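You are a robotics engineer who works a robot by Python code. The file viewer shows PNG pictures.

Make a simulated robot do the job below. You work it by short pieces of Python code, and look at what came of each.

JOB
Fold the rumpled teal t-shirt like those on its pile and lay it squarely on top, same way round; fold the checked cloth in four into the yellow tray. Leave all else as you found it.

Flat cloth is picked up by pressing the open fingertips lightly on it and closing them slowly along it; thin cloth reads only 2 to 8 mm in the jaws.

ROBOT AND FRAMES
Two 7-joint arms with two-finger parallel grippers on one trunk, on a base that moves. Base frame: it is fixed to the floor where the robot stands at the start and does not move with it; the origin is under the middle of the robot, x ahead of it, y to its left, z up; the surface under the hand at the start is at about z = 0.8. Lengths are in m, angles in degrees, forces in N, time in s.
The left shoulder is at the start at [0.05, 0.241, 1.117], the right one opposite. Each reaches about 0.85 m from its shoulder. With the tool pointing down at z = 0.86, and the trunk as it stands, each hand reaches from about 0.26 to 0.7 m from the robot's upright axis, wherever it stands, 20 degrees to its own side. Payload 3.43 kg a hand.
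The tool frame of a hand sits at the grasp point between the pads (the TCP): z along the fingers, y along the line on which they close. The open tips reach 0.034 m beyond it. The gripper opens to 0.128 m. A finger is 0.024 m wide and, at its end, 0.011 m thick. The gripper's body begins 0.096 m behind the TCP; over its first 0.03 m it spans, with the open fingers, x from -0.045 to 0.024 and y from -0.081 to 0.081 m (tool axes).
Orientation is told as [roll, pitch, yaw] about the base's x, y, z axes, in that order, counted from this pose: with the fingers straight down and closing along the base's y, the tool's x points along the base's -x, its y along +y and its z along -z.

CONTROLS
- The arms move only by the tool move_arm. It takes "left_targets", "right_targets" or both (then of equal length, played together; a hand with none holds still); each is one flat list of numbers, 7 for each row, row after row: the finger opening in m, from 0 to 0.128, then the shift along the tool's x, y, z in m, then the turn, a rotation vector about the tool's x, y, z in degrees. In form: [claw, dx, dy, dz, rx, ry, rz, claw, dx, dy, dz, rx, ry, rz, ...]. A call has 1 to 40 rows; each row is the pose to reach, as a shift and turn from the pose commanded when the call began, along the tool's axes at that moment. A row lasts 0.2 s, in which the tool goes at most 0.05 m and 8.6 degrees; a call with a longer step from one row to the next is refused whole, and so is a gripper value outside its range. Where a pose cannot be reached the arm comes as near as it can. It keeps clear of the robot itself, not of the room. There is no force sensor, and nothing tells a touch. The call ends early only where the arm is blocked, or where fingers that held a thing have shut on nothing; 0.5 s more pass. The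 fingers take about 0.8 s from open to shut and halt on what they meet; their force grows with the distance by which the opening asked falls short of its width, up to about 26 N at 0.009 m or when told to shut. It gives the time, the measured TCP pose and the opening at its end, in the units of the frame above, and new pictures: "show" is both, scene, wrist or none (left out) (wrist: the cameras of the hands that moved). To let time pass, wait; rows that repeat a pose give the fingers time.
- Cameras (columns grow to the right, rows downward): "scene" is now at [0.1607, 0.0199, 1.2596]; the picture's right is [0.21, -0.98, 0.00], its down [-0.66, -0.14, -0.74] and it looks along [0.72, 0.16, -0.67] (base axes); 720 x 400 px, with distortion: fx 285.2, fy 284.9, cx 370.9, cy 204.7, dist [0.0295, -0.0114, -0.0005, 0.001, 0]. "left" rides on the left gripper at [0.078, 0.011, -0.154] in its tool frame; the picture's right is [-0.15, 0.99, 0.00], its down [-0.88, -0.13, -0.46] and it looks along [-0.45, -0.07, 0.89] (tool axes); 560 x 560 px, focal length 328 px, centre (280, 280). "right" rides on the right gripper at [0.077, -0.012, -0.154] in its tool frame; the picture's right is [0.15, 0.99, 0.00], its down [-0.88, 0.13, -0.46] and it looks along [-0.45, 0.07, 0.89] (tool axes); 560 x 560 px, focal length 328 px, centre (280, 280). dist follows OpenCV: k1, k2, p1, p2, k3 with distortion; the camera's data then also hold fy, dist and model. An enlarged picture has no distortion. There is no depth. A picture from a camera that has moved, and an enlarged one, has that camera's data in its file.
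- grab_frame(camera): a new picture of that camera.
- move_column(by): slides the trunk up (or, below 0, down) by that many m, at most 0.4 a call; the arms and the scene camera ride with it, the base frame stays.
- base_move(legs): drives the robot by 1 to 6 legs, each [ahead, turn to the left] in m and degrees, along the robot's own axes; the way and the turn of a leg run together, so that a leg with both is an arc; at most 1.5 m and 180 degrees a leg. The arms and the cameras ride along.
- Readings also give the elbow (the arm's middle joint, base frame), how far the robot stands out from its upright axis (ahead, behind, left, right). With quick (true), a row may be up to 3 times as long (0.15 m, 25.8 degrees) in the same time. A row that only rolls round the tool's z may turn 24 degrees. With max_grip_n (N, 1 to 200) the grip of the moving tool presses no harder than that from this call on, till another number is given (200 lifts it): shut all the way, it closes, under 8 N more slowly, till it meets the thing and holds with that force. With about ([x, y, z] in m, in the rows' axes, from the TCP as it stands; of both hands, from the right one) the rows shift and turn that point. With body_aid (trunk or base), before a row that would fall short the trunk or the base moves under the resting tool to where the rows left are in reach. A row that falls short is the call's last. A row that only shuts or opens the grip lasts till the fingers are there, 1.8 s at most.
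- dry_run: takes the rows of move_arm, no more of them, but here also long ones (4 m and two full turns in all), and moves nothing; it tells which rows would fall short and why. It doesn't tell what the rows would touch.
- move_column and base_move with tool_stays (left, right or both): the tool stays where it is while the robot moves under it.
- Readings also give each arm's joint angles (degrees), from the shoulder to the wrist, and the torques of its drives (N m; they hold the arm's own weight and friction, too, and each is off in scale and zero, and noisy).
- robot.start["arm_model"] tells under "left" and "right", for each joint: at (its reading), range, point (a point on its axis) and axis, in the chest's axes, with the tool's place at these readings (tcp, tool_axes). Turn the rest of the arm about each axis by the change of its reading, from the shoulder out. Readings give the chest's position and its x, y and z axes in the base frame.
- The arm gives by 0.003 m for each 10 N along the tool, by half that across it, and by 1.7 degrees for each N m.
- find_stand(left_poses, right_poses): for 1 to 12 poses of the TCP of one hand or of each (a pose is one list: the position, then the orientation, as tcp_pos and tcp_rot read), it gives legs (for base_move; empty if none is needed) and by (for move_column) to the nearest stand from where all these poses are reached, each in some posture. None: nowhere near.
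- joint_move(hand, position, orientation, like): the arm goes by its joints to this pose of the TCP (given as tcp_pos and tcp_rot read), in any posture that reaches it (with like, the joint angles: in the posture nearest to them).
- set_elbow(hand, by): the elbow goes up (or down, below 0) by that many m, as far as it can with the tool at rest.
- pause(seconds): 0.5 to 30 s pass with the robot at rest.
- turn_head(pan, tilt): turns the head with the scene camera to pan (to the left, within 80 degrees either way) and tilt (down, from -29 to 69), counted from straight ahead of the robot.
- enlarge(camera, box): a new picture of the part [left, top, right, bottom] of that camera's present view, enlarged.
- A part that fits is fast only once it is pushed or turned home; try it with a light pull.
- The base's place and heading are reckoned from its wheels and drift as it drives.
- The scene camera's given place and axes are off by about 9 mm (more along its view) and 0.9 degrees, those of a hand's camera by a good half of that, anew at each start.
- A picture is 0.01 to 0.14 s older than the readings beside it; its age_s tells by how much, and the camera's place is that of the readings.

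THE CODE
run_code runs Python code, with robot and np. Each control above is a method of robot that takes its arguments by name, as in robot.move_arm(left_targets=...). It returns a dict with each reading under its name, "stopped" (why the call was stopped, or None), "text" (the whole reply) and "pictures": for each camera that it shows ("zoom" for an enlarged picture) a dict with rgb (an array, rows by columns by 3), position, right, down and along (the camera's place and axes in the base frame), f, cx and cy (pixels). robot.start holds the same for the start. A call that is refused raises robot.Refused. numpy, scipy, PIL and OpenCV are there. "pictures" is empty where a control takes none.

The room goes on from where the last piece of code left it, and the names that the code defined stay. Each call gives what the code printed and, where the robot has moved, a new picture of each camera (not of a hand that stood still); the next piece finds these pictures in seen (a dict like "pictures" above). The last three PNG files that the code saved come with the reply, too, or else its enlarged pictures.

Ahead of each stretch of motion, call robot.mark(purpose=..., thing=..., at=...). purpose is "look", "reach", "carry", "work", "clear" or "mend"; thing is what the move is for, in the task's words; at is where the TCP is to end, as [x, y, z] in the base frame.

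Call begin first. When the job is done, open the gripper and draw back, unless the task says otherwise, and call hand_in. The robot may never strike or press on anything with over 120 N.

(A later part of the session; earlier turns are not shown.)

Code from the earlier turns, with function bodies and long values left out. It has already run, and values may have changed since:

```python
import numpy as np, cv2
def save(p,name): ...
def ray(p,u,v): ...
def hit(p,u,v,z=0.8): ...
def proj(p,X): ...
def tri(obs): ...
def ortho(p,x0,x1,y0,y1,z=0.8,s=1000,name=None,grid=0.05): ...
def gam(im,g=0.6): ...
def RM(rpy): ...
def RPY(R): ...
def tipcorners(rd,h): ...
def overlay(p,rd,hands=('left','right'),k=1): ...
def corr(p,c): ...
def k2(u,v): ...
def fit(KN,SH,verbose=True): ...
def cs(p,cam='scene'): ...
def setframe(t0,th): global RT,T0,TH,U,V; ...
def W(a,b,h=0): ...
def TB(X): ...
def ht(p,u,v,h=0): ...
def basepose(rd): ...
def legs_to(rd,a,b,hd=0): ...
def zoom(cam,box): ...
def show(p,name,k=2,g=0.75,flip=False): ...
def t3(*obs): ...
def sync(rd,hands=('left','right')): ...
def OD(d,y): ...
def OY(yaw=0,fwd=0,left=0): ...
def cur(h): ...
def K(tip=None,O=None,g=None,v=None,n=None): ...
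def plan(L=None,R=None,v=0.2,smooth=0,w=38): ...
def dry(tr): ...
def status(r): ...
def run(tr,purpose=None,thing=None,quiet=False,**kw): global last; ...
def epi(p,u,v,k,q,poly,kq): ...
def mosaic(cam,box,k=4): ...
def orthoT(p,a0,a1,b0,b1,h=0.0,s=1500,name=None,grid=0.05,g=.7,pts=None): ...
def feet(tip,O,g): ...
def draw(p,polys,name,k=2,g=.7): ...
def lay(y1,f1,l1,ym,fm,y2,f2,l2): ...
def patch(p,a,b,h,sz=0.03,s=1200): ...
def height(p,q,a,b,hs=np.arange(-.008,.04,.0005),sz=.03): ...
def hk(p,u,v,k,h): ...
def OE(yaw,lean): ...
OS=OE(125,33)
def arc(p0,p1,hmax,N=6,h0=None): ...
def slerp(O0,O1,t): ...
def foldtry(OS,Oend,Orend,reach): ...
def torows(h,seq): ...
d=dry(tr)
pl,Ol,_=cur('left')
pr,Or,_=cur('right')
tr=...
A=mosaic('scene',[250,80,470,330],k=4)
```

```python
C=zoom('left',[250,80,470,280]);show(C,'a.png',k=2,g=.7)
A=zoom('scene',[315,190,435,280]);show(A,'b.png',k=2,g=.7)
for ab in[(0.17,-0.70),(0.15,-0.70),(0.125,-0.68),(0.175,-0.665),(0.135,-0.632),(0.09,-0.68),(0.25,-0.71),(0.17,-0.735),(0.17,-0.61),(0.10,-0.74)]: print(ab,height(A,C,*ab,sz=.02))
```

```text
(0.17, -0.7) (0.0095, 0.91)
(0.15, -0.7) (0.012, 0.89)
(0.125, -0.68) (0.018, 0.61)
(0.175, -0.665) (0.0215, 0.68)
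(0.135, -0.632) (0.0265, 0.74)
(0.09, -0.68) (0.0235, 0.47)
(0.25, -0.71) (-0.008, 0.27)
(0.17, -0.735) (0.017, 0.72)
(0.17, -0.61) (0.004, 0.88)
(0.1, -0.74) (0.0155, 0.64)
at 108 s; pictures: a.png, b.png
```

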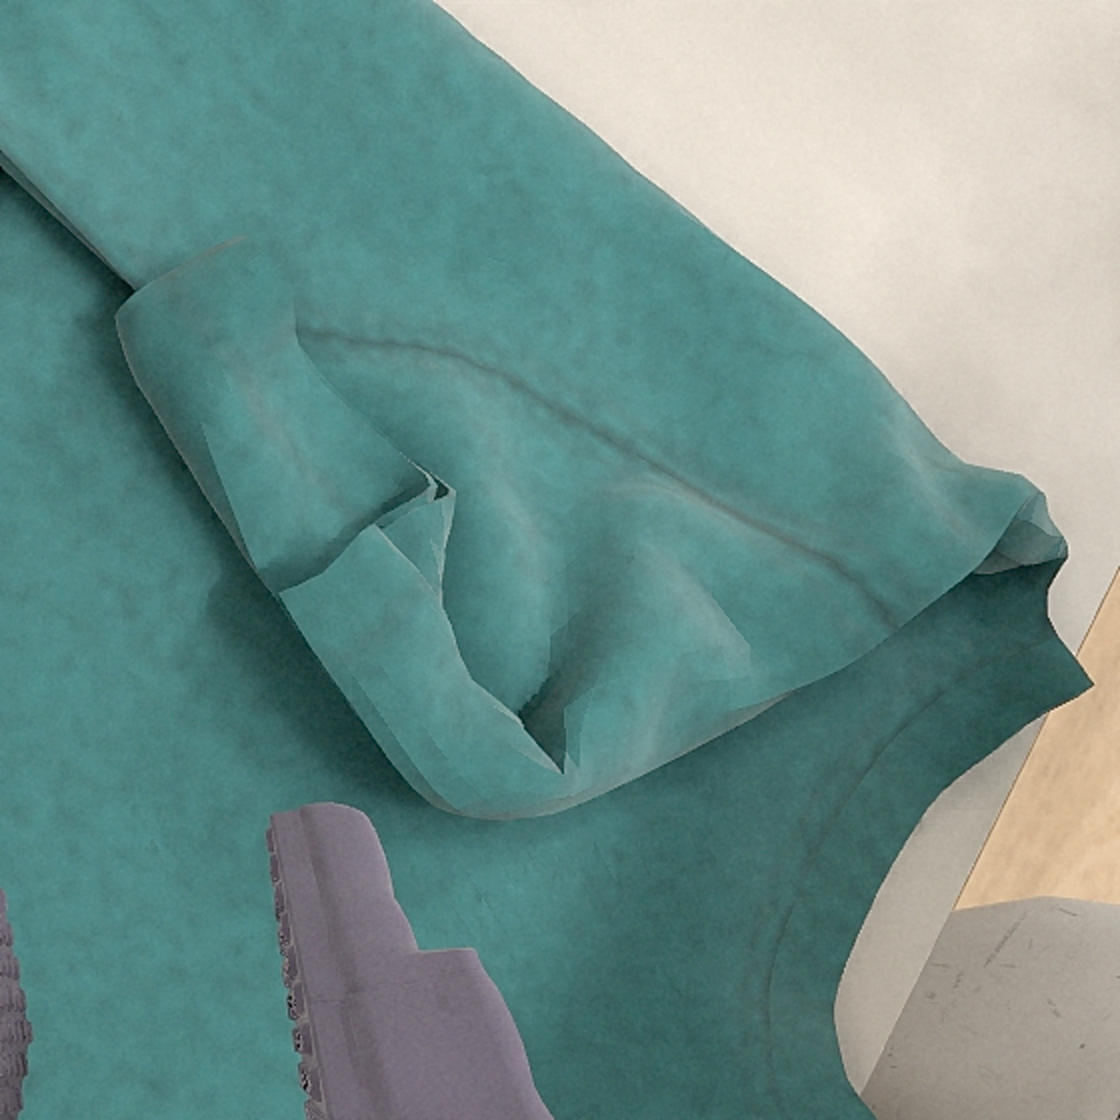

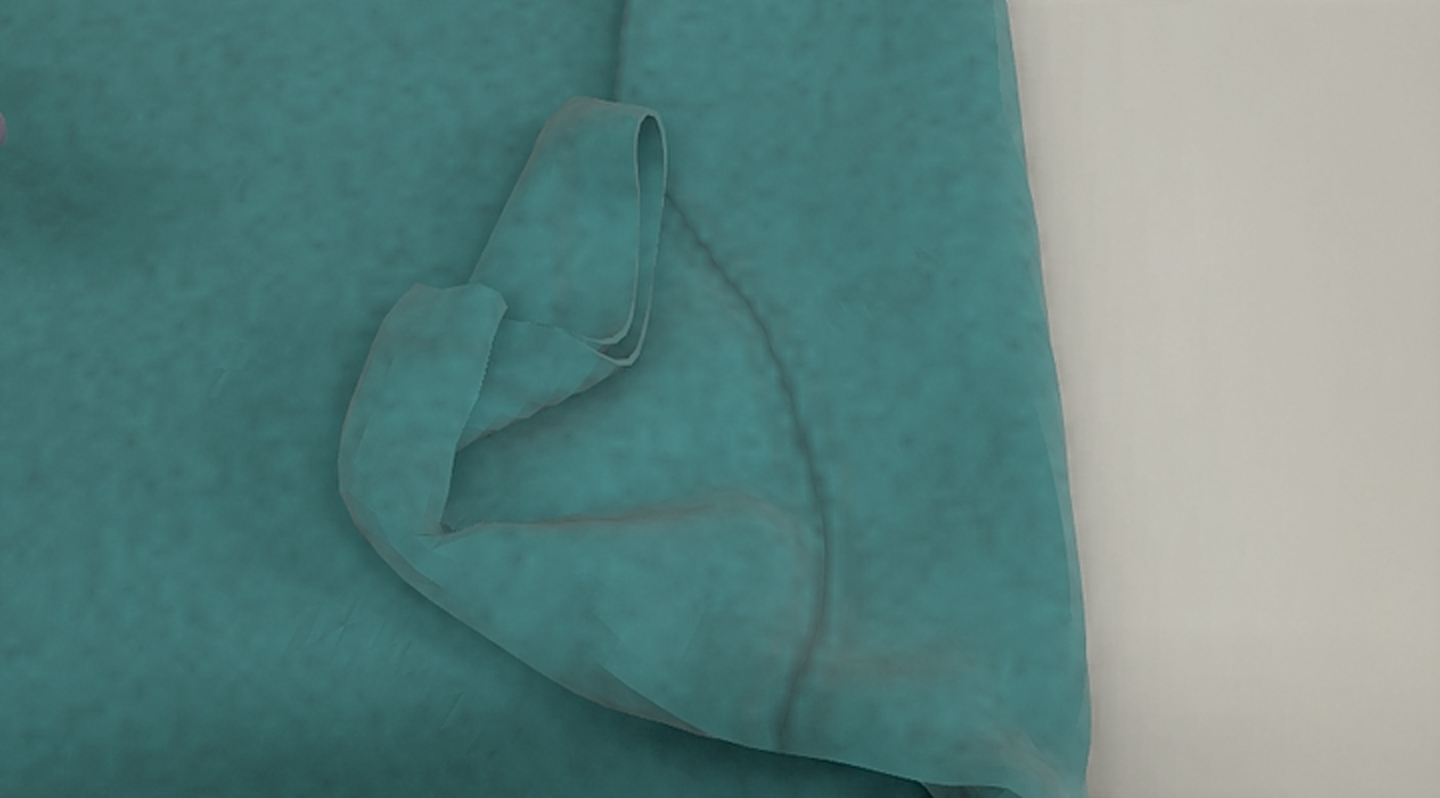

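```python
Ov=OY(100)
tr=plan(L=[K([0.15,-0.66,0.07],OY(110,left=-12),0.024),K([0.153,-0.703,0.035],Ov),K([0.154,-0.703,0.0115],v=0.07),K([0.166,-0.64,0.011],v=0.07),K([0.176,-0.592,0.011],v=0.07),K([0.21,-0.56,0.06],OY(80),v=0.14)],
        R=[K([0.33,-0.86,0.12],OY(-45,fwd=15,left=15),0.036),K([0.29,-0.90,0.12],OY(-60,fwd=12,left=20)),K(),K(),K(),K()],v=0.2,smooth=0,w=41)
d=dry(tr)
if 'every row' in d['text']:
    robot.mark(purpose='mend',thing='rumpled teal t-shirt (right cuff)',at=W(0.21,-0.56,0.094).tolist())
    r=run(tr)
    A=mosaic('scene',[190,80,470,330],k=4);show(A,'a.png',k=1,g=.7)
    C=zoom('left',[100,0,460,330]);show(C,'b.png',k=1.6,g=.7)
```

```text
rows 22 | every row is in reach
left tip [ 0.2104 -0.56    0.0603] err [ 0.4 -0.   0.3] open 0.0241 q [81.1, 34.0, -76.5, 101.8, -95.6, 99.8, -32.2] tq [13.3, -0.81, 6.04, 1.96, -0.16, -0.04, 0.2]
right tip [ 0.2897 -0.9002  0.1202] err [-0.5 -0.2  0.2] open 0.0367 q [102.2, 53.4, -97.8, 95.1, -75.0, 69.3, -81.2] tq [11.67, -2.33, 6.6, -0.14, 0.2, -0.33, 0.09]
at 113 s; pictures: scene, right, left, a.png, b.png
```

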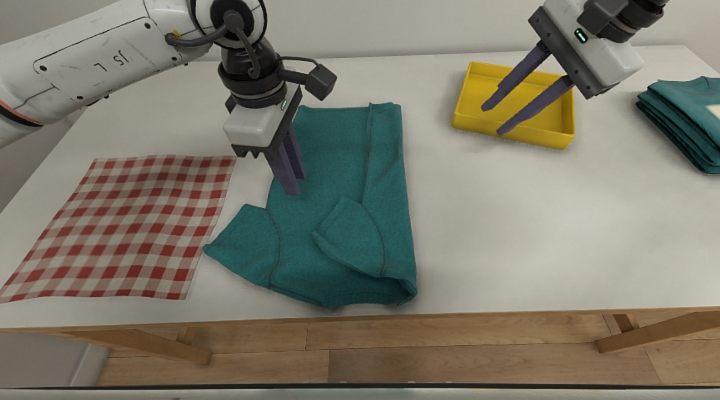

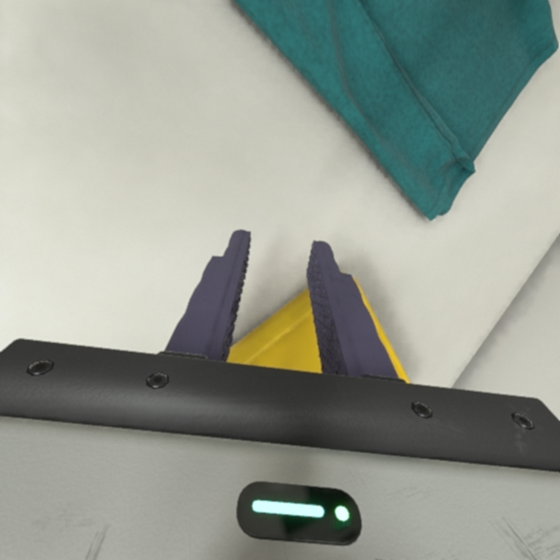

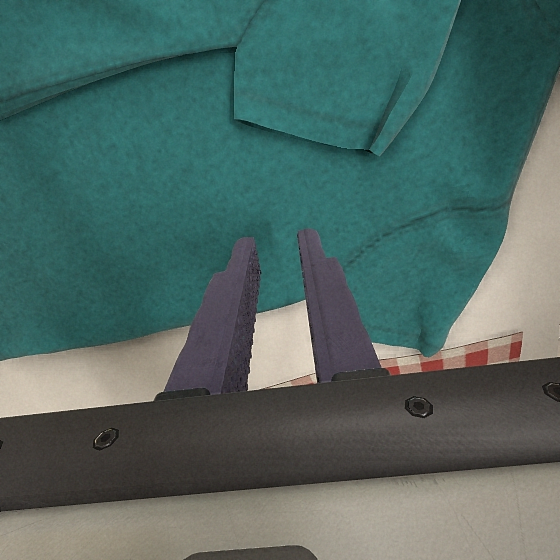

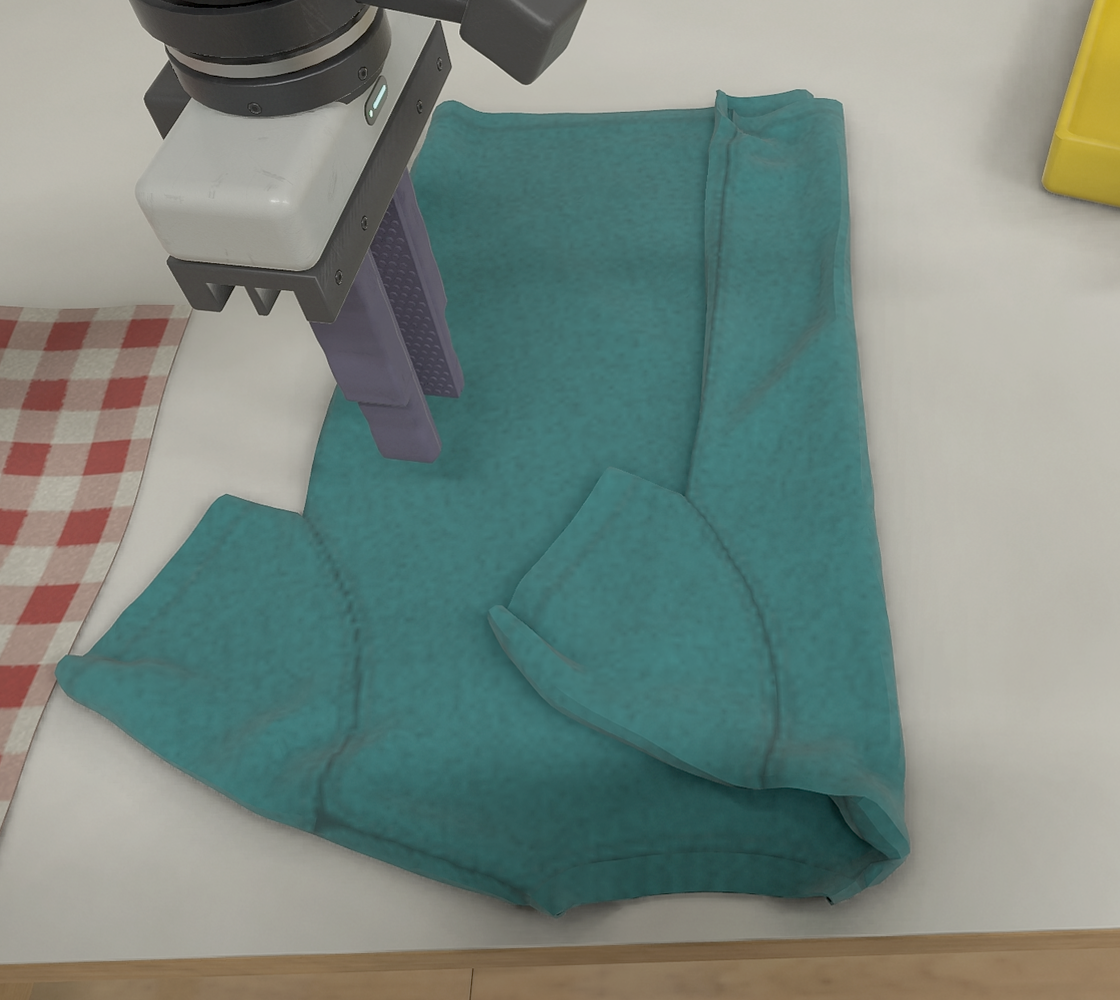

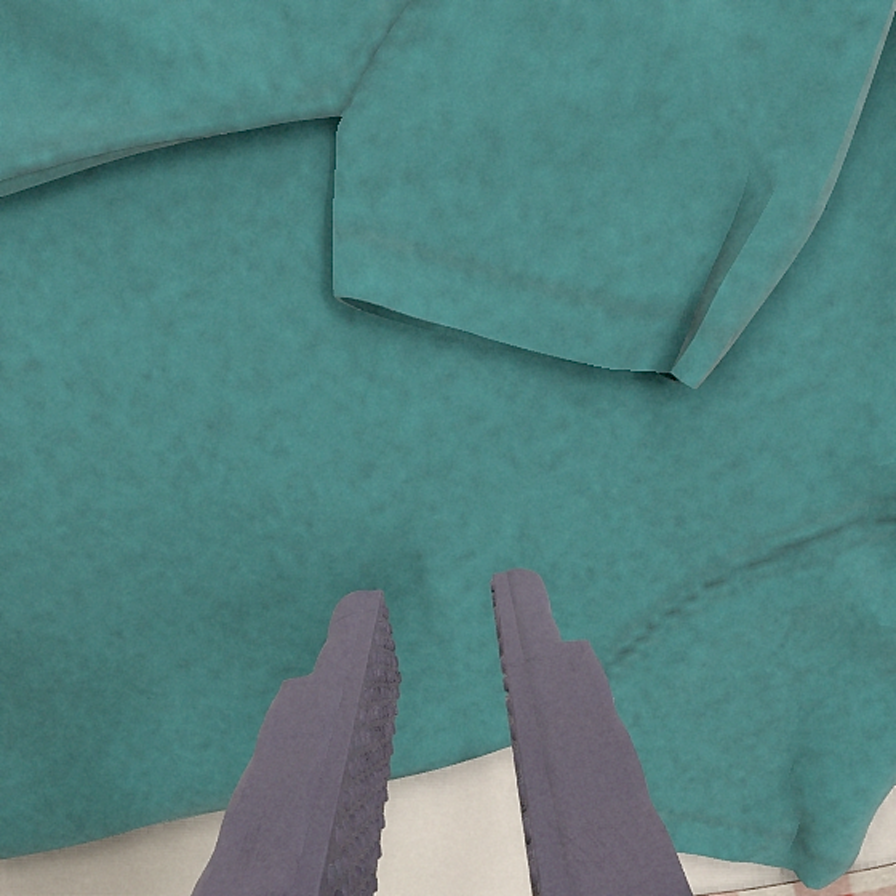

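```python
gh=np.array([0.468,-0.532,0]);OH=OY(-4,fwd=23,left=-6)
e=np.array([.48,.877,0]);n=np.array([.877,-.48,0])
gs=np.array([0.1116,-0.4314,0]);OS=OE(-119,33);print(OS[:,2])
tr=plan(L=[K([0.33,-0.54,0.075],OY(38,fwd=10,left=-3),0.036),K(gh-OH[:,2]*0.045+[0,0,.005],OH,0.038),K(),K()],
        R=[K([0.23,-0.85,0.11],OY(-78,fwd=12,left=22)),K([0.17,-0.72,0.095],OY(-98,fwd=14,left=26)),K([0.11,-0.54,0.08],OY(-112,fwd=15,left=28)),K(gs-OS[:,2]*0.045+[0,0,.006],OS,0.036)],v=0.2,smooth=2,w=41)
d=dry(tr)
if 'every row' in d['text']:
    r=run(tr,'reach','rumpled teal t-shirt (left hem corner and left sleeve)')
    C=zoom('left',[150,110,410,370]);draw(C,feet(gh+[0,0,.008],OH,.038),'a.png',k=1.6)
    B=zoom('right',[140,110,420,380]);draw(B,feet(gs+[0,0,.0095],OS,.036),'b.png',k=1.6)
```

```text
[ 0.264   0.4764 -0.8387]
rows 20 | every row is in reach
left tip [ 0.4509 -0.5278  0.0465] err [ 0.4 -0.4  0.3] open 0.0372 q [82.8, 26.7, -81.3, 64.4, -108.1, 70.3, -144.0] tq [16.54, -0.08, 6.11, 1.75, -0.21, -0.46, 0.09]
right tip [ 0.0999 -0.4524  0.0441] err [0.  0.5 0.4] open 0.0367 q [93.1, -9.3, -100.8, 101.3, -117.7, 58.4, 59.0] tq [10.2, -0.48, 6.19, 0.66, -0.46, -0.19, 0.11]
at 117 s; pictures: scene, right, left, a.png, b.png
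```

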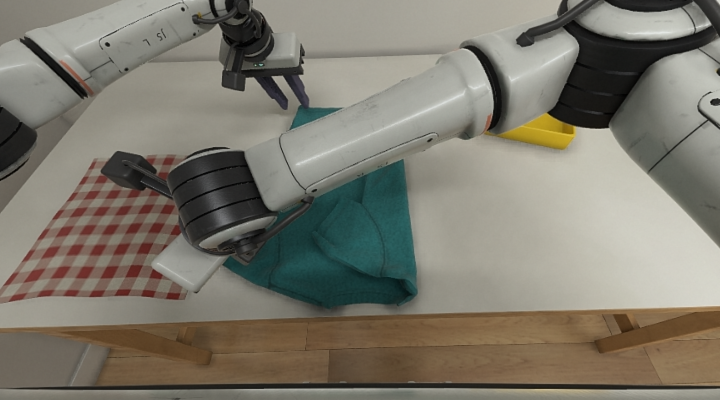

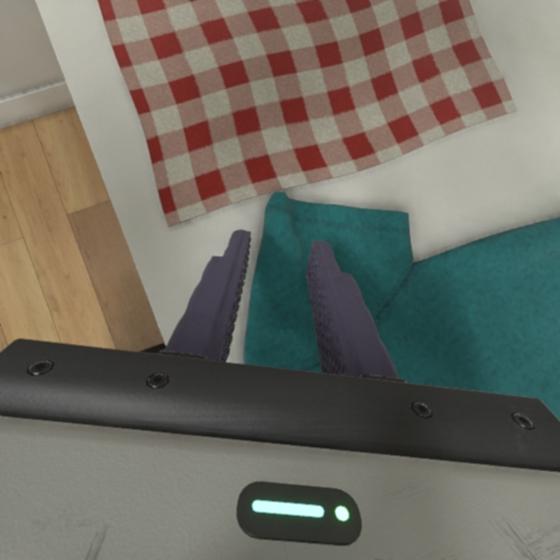

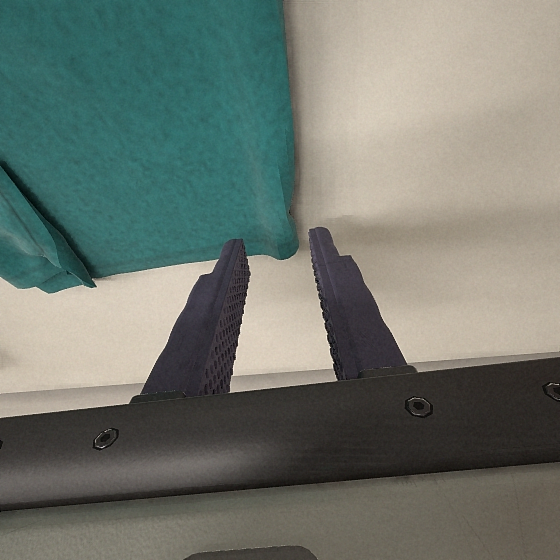

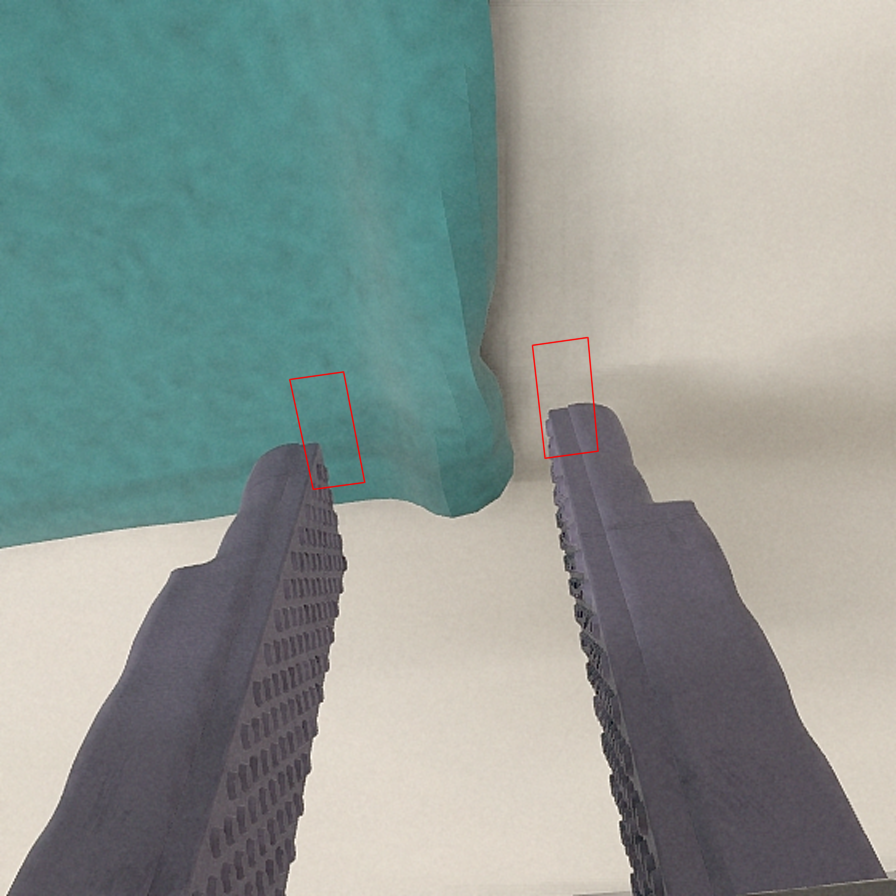

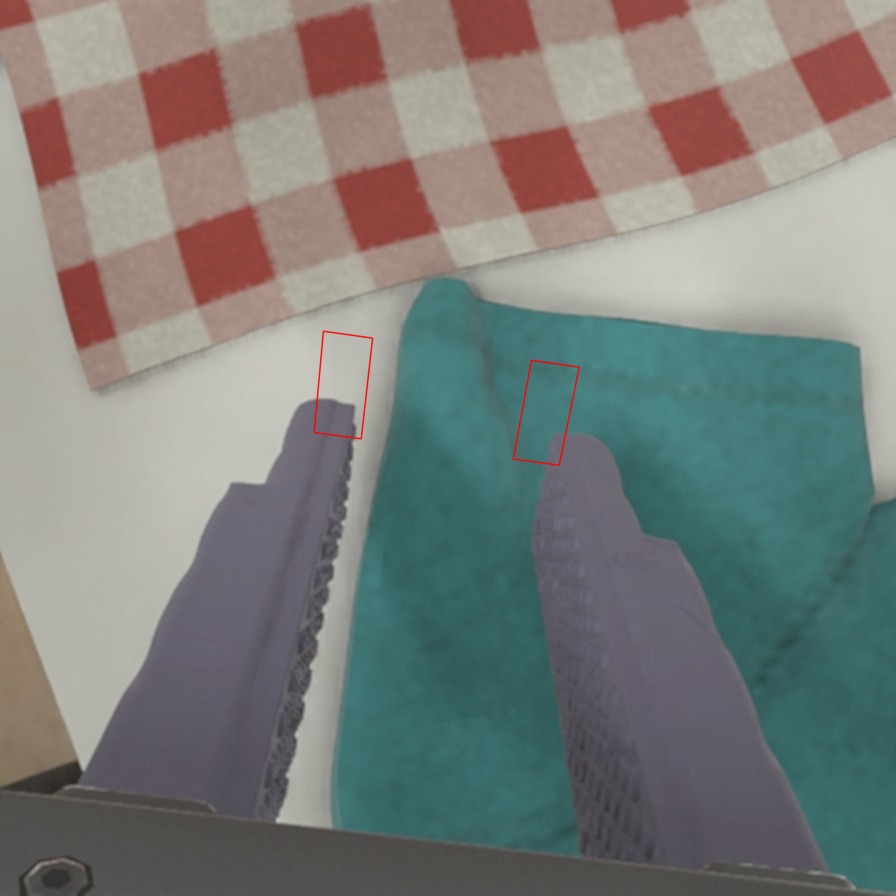

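```python
gh=gh+[0.001,-0.002,0]
r=run(plan(L=[K(gh-OH[:,2]*0.012+[0,0,.009],v=0.1),K(gh+[0,0,.007],v=0.05)],R=[K(gs-OS[:,2]*0.012+[0,0,.012]),K(gs+[0,0,.009])]),'reach','rumpled teal t-shirt (left hem corner and left sleeve)')
r=run(plan(L=[K(g=0.0,n=5)],R=[K(g=0.0)]))
```

```text
left tip [ 0.469  -0.5341  0.0085] err [-0.1 -0.2  1.5] open 0.0372 q [79.9, 21.7, -82.1, 54.9, -108.5, 65.6, -147.9] tq [16.25, 0.29, 4.8, 1.68, -0.3, -0.42, 0.18]
right tip [ 0.112  -0.4314  0.0105] err [0.2 0.  1.4] open 0.037 q [88.9, -13.0, -104.0, 93.8, -120.3, 55.2, 56.9] tq [9.22, -1.08, 5.28, 1.37, -0.19, -0.23, 0.13]
left tip [ 0.469  -0.5345  0.0086] err [-0.2 -0.5  1.5] open 0.008 q [79.9, 21.9, -82.1, 55.3, -108.7, 65.5, -147.6] tq [15.81, -0.44, 4.52, 2.21, -0.16, -0.12, 0.1]
right tip [ 0.1125 -0.4319  0.0107] err [ 0.7 -0.6  1.6] open 0.0029 q [88.9, -12.7, -104.0, 94.0, -120.5, 55.1, 57.0] tq [9.65, -1.49, 5.54, 1.33, -0.02, -0.17, 0.1]
at 126 s; pictures: scene, right, left
```

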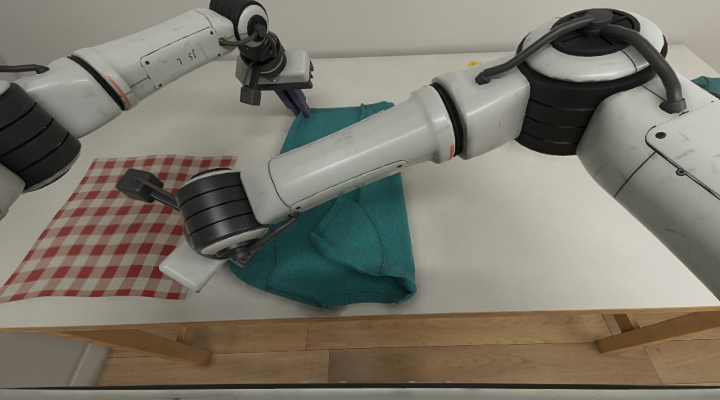

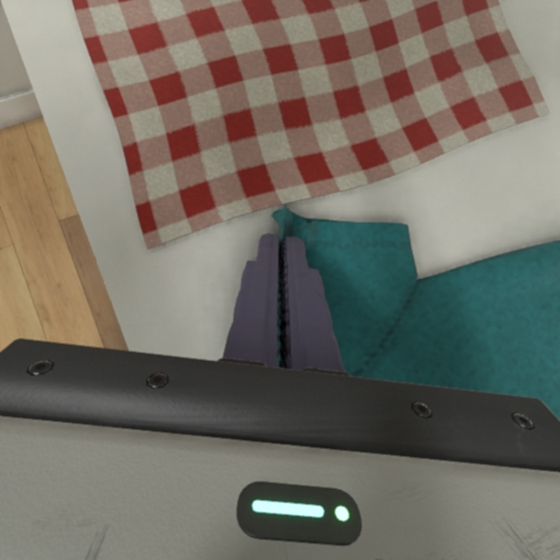

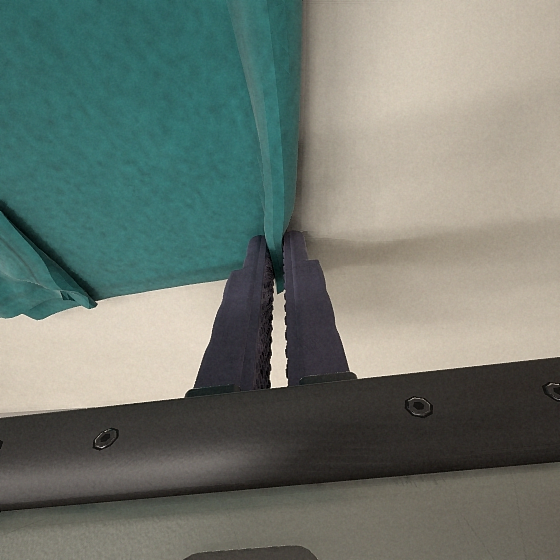

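```python
A=mosaic('scene',[230,80,450,330],k=4);show(A,'a.png',k=1,g=.7)
SLf=cs(seen['left'],'left')
save(np.hstack([orthoT(A,-.02,.54,-.82,-.45,h=.012,s=1800),orthoT(SLf,-.02,.54,-.82,-.45,h=.012,s=1800)]),'b.png')
```

```text
at 126 s; pictures: a.png, b.png
```

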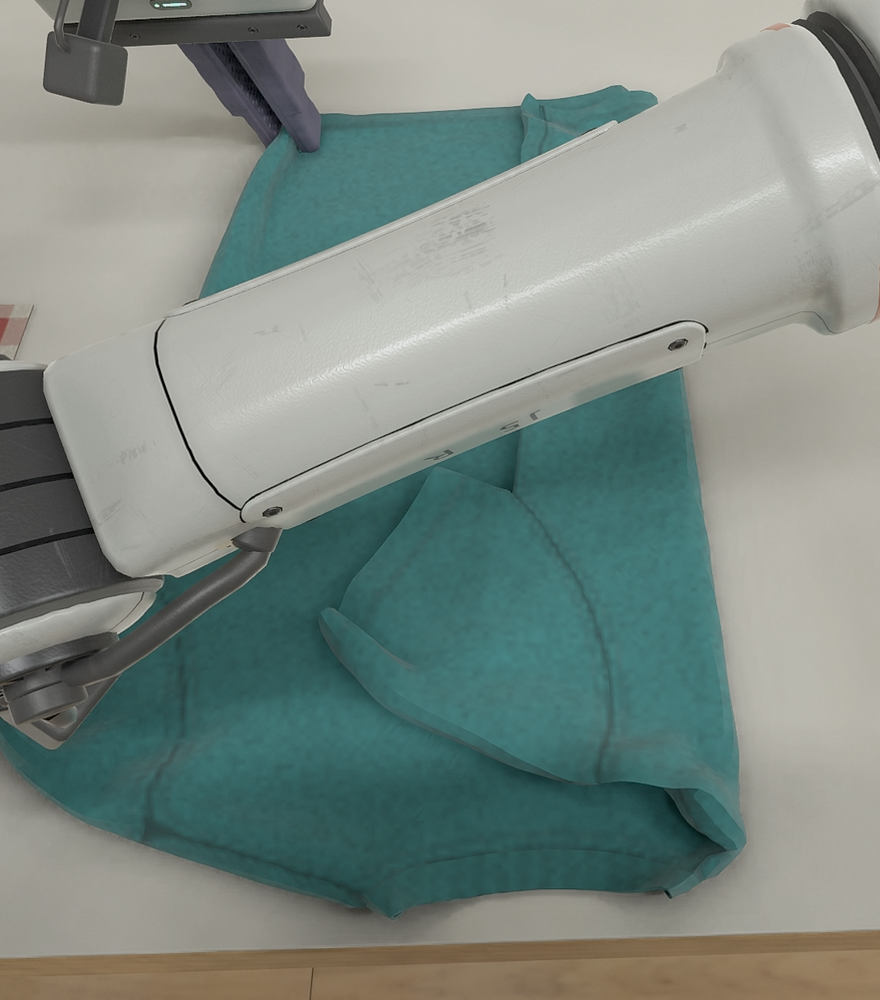

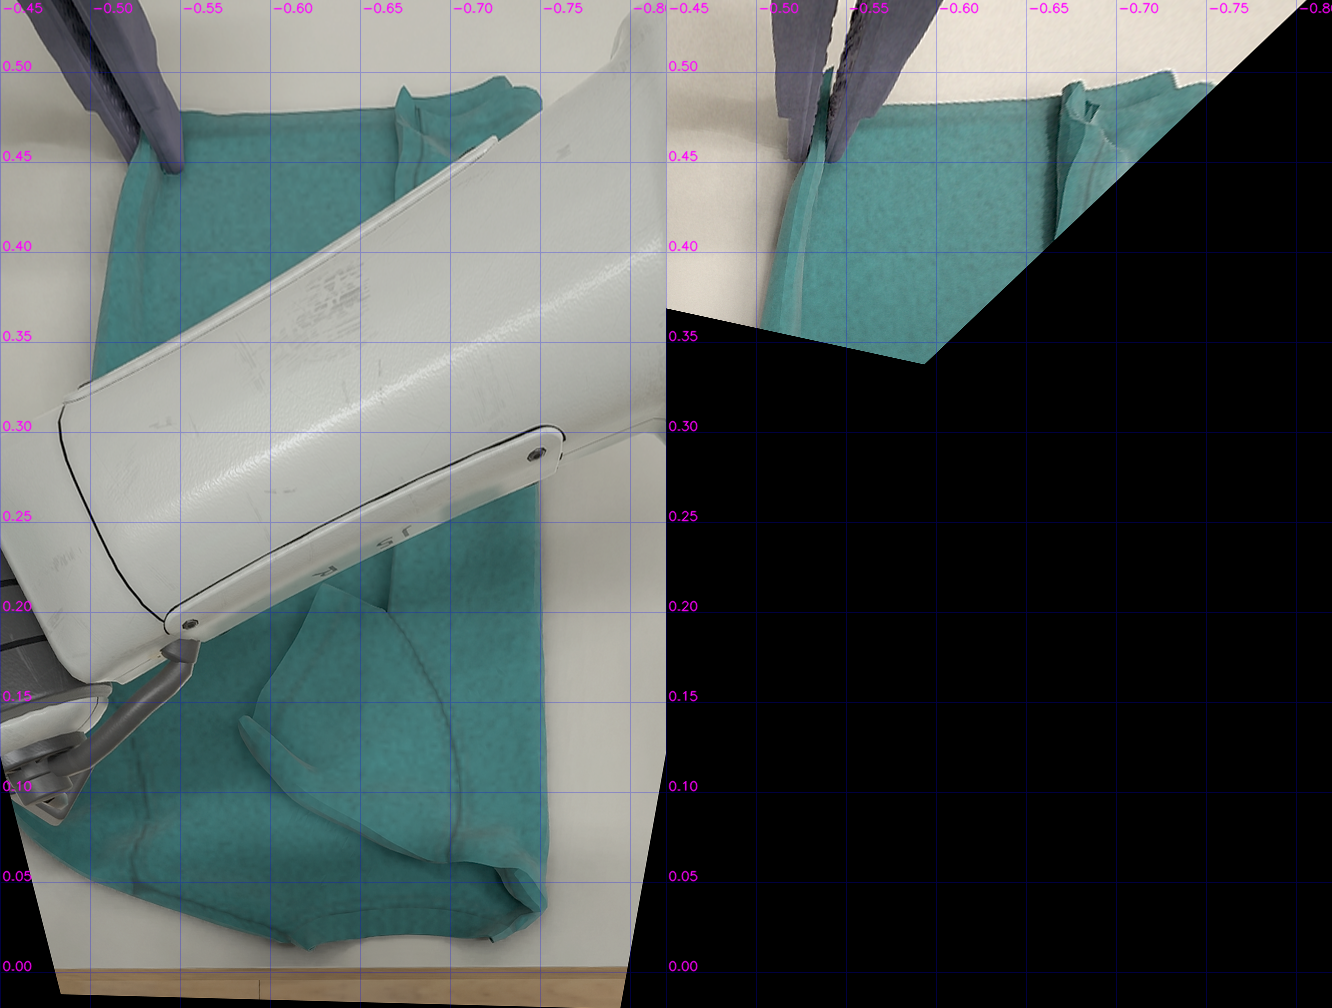

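```python
pl,Ol,_=cur('left');pr,Or,_=cur('right')
tr=plan(R=[K([0.113,-0.455,0.055],OS),K([0.114,-0.535,0.098],OY(-135,fwd=12,left=32)),K([0.116,-0.61,0.092],OY(-145,fwd=8,left=36)),K([0.118,-0.652,0.066],OY(-155,fwd=5,left=40)),K([0.118,-0.676,0.036],OY(-155,fwd=5,left=45),v=0.08)],
        L=[K([0.469,-0.537,0.024],OY(-3,fwd=24,left=-5)),K([0.469,-0.556,0.036],OY(0,fwd=26,left=-3)),K([0.469,-0.582,0.036],OY(0,fwd=28,left=-2)),K([0.469,-0.598,0.03],OY(0,fwd=29)),K([0.469,-0.61,0.022],OY(0,fwd=30))],v=0.13,smooth=1,w=41)
d=dry(tr)
if 'every row' in d['text']:
    r=run(tr,'work','rumpled teal t-shirt (left side fold)')
    A=mosaic('scene',[250,80,470,330],k=4);show(A,'a.png',k=1,g=.7)
    orthoT(A,-.02,.54,-.85,-.45,h=.012,s=1800,name='b.png')
```

```text
rows 14 | every row is in reach
left tip [ 0.4689 -0.6102  0.0222] err [-0.1 -0.2  0.2] open 0.0042 q [82.0, 12.6, -87.5, 58.5, -120.6, 67.0, -127.1] tq [17.52, -0.33, 5.48, 1.75, -0.37, -0.36, 0.13]
right tip [ 0.1183 -0.6761  0.0358] err [ 0.3  0.  -0.1] open 0.0029 q [76.8, 48.5, -94.5, 125.2, -97.6, 38.8, 47.6] tq [9.14, 0.01, 5.29, 3.23, 0.24, -0.82, 0.1]
at 129 s; pictures: scene, right, left, a.png, b.png
```

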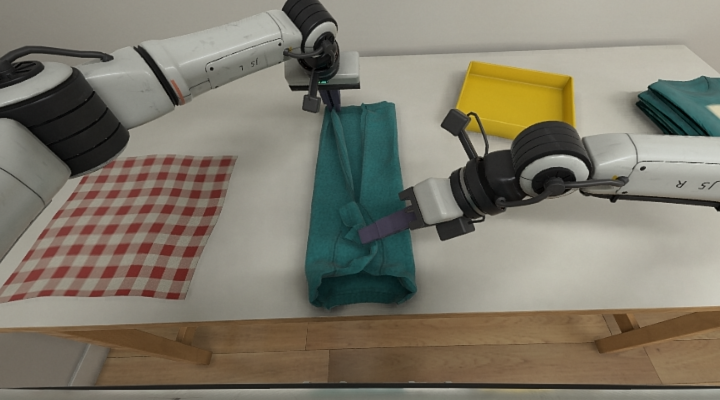

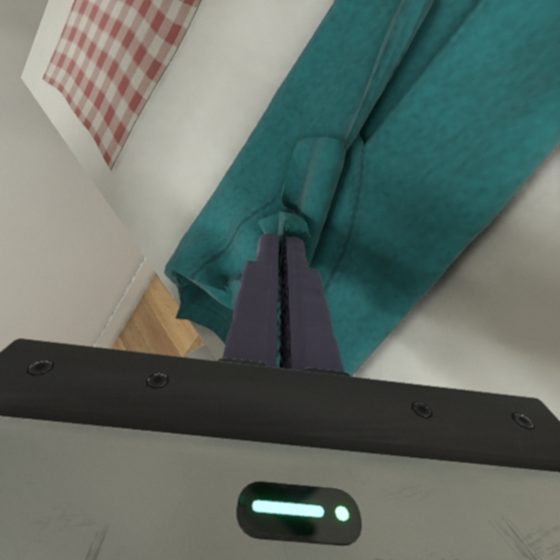

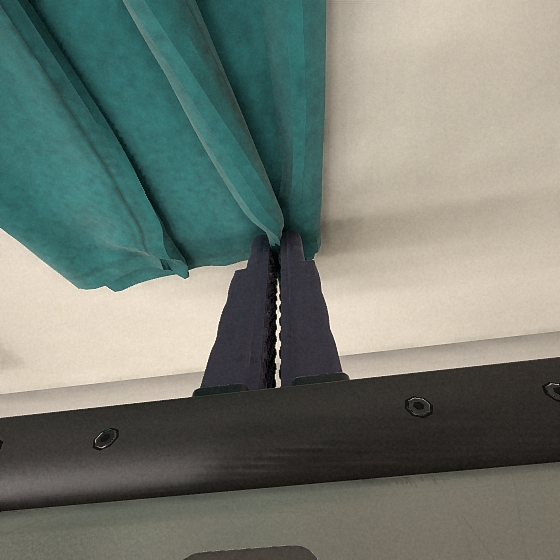

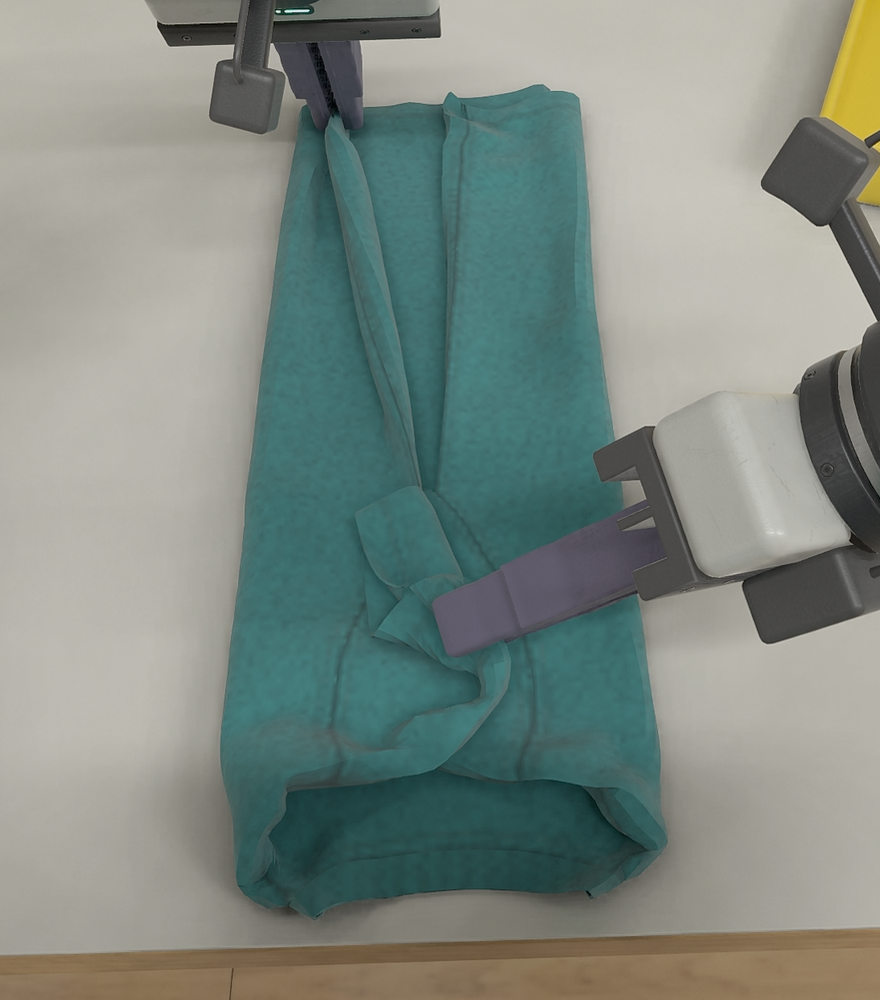

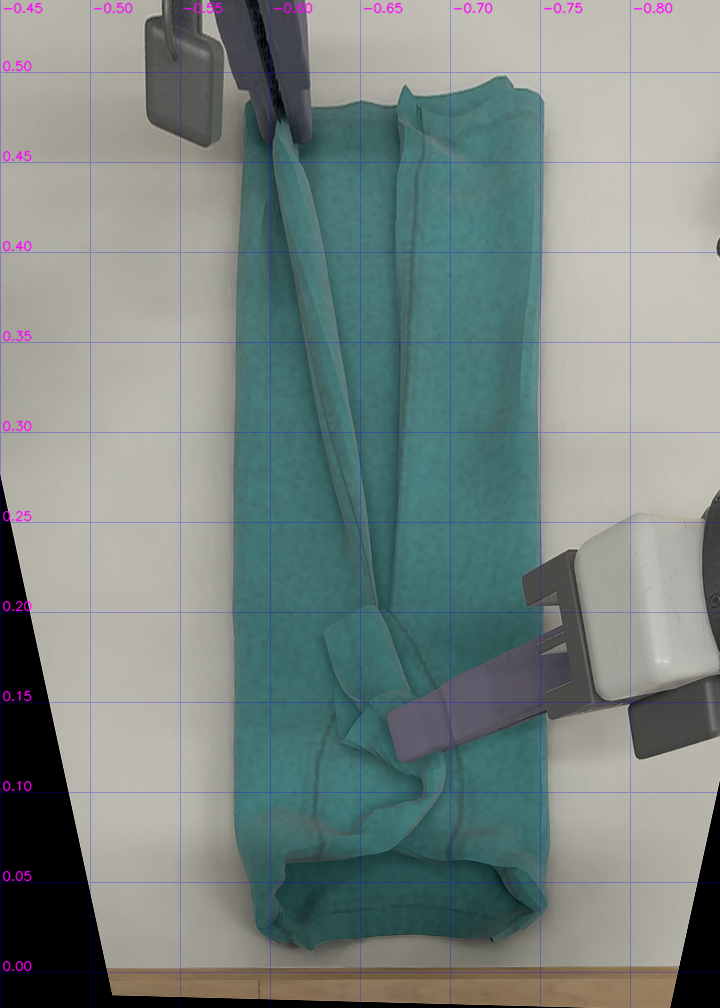

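```python
pl,Ol,_=cur('left');pr,Or,_=cur('right')
tr=plan(R=[K(pr+[0,-.004,0.0],g=0.016,n=2),K(pr+[0,-.012,.002],g=0.02,n=1),K(pr+[0.0,-.04,.016],g=0.024),K([0.14,-0.70,0.085],OY(-125,fwd=3,left=25),g=0.024),K([0.15,-0.64,0.075],OY(-102))],
        L=[K(pl+[0,0,-.002],g=0.02,n=2),K(pl+[0,-.012,-.005],g=0.024),K(pl+[-.002,-.052,-.004],g=0.024,v=0.07),K(pl+[-.03,-.03,.06],OY(10,fwd=26,left=-3),g=0.03),K([0.36,-0.48,0.12],OY(40,fwd=14,left=-12))],v=0.14,smooth=1,w=41)
d=dry(tr)
r=run(tr,'clear','rumpled teal t-shirt')
A=mosaic('scene',[250,80,470,330],k=4);show(A,'a.png',k=1,g=.7)
B=zoom('right',[100,0,460,330]);show(B,'b.png',k=1.8,g=.7)
```

```text
rows 18 | every row is in reach
left tip [ 0.3598 -0.4811  0.1205] err [-0.1 -1.   0.5] open 0.03 q [82.9, 41.9, -68.5, 81.6, -97.1, 87.2, -100.9] tq [15.17, -0.35, 6.24, 1.45, -0.04, -0.23, 0.07]
right tip [ 0.1501 -0.641   0.0749] err [ 0.1 -1.1 -0.1] open 0.0231 q [100.1, 4.2, -96.4, 91.8, -80.0, 84.0, 7.4] tq [12.87, 0.04, 6.15, 0.33, 0.0, -0.02, 0.16]
at 133 s; pictures: scene, right, left, a.png, b.png
```

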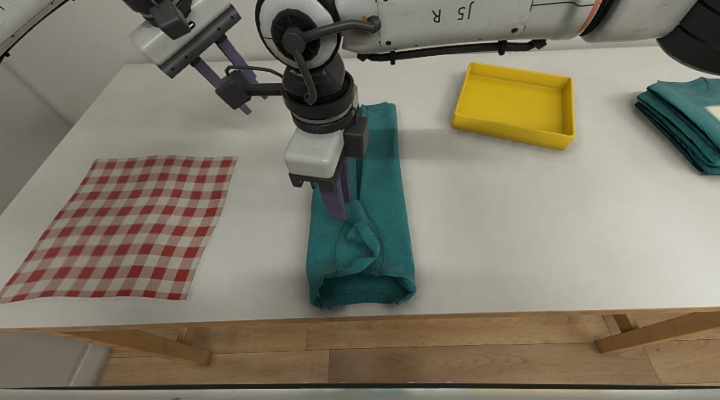

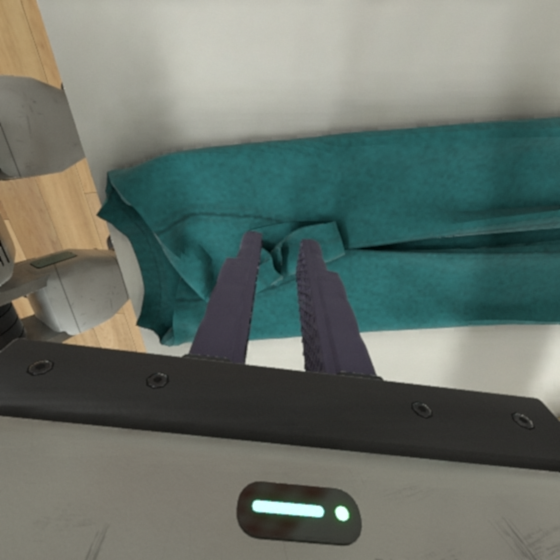

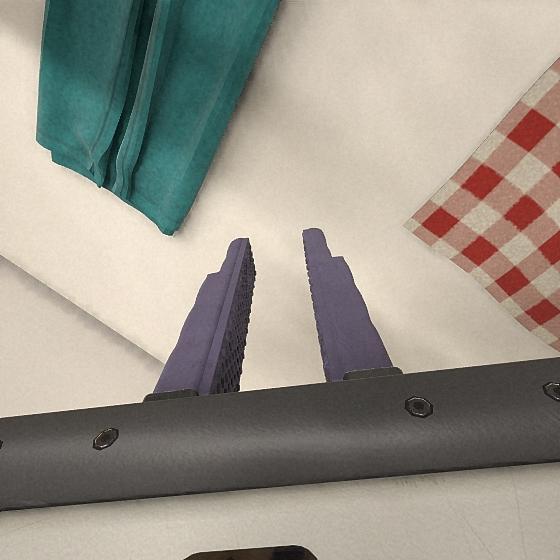

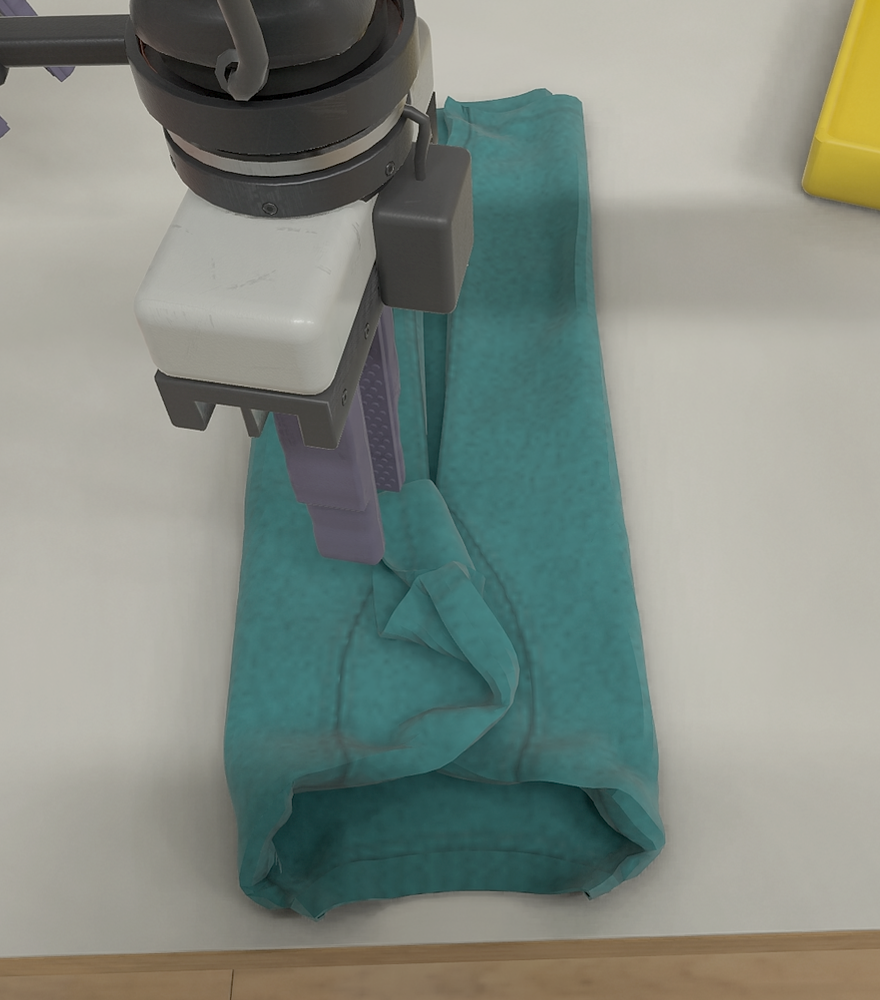

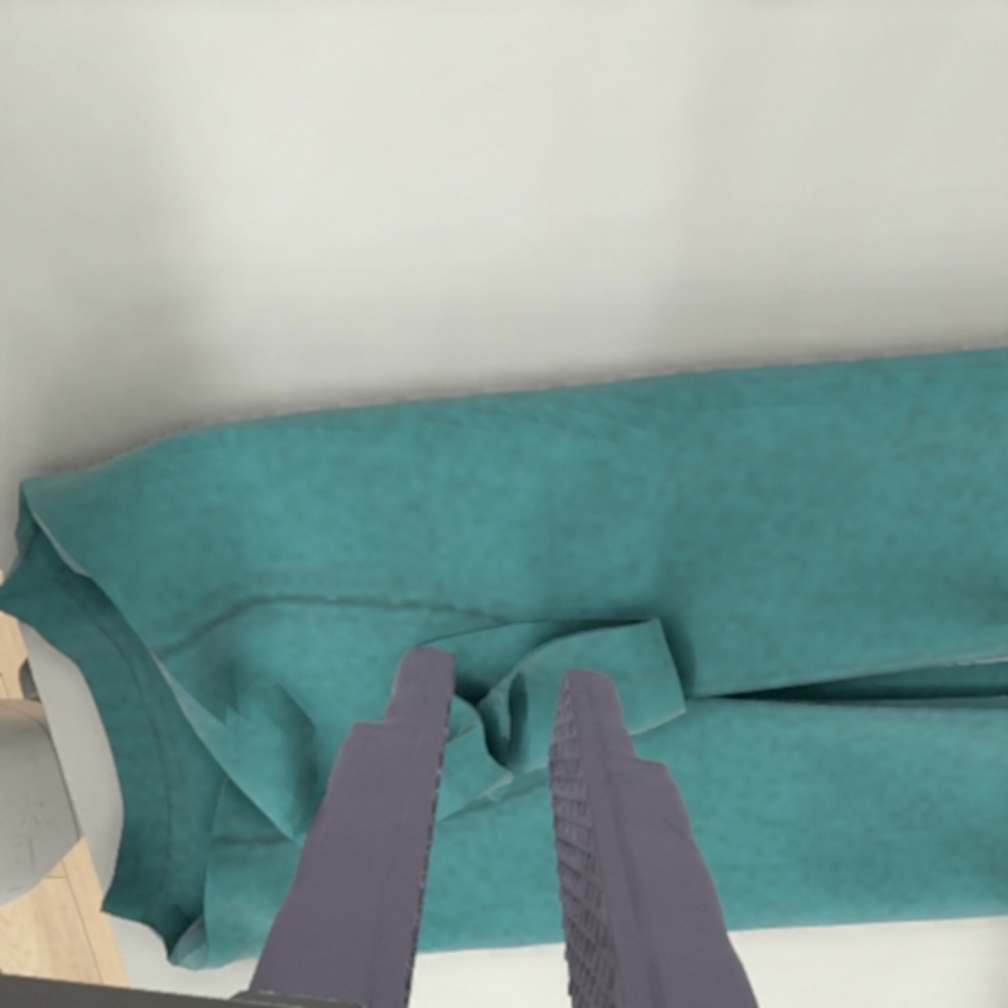

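```python
for ab in[(0.15,-0.61),(0.13,-0.615),(0.11,-0.63),(0.10,-0.645),(0.15,-0.595),(0.18,-0.65),(0.17,-0.70),(0.18,-0.72),(0.21,-0.70),(0.035,-0.67),(0.07,-0.61),(0.07,-0.73)]: print(ab,height(A,B,*ab,sz=.02))
print(t3((A,380,637,1),(B,420,648,1.8)),t3((A,432,482,1),(B,685,712,1.8)))
```

```text
(0.15, -0.61) (0.0185, 0.88)
(0.13, -0.615) (0.02, 0.81)
(0.11, -0.63) (0.0205, 0.96)
(0.1, -0.645) (0.018, 0.74)
(0.15, -0.595) (0.0205, 0.91)
(0.18, -0.65) (0.016, 0.58)
(0.17, -0.7) (0.0185, 0.18)
(0.18, -0.72) (-0.008, 0.24)
(0.21, -0.7) (0.038, 0.25)
(0.035, -0.67) (0.0025, 0.87)
(0.07, -0.61) (0.034, 0.48)
(0.07, -0.73) (-0.008, 0.27)
(array([ 0.1262, -0.6442,  0.0157]), np.float64(0.0007)) (array([ 0.1999, -0.6661,  0.0229]), np.float64(0.0003))
at 133 s; pictures: none, as the robot has not moved
```

```python
tr=plan(R=[K([0.148,-0.617,0.04],OY(-102)),K([0.148,-0.617,0.0158],v=0.07),K([0.158,-0.68,0.0155],v=0.07),K([0.168,-0.737,0.018],v=0.07),K([0.15,-0.785,0.075],OY(-98,left=12),v=0.14)],
        L=[K([0.33,-0.47,0.12],OY(50,fwd=10,left=-14)),K(),K([0.28,-0.47,0.115],OY(62,fwd=6,left=-16)),K([0.22,-0.48,0.11],OY(75,fwd=3,left=-17)),K([0.16,-0.50,0.10],OY(88,left=-18))],v=0.16,smooth=0,w=41)
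d=dry(tr)
if 'every row' in d['text']:
    robot.mark(purpose='work',thing='rumpled teal t-shirt (left cuff)',at=W(0.15,-0.79,0.108).tolist())
    r=run(tr)
    A=mosaic('scene',[250,80,470,330],k=4);show(A,'a.png',k=1,g=.7)
    orthoT(A,-.02,.54,-.85,-.45,h=.012,s=1800,name='b.png')
```

```text
rows 17 | every row is in reach
left tip [ 0.1594 -0.4999  0.1   ] err [-0.6 -0.1  0.1] open 0.03 q [74.6, 60.8, -64.0, 117.5, -81.3, 89.4, -34.4] tq [10.13, 1.22, 6.02, 1.4, 0.05, -0.38, 0.18]
right tip [ 0.1497 -0.785   0.0757] err [-0.4 -0.   0.7] open 0.0231 q [99.8, 40.9, -97.3, 115.3, -80.1, 74.6, -10.2] tq [11.6, -1.71, 5.82, 0.4, 0.09, -0.15, 0.11]
at 137 s; pictures: scene, right, left, a.png, b.png
```

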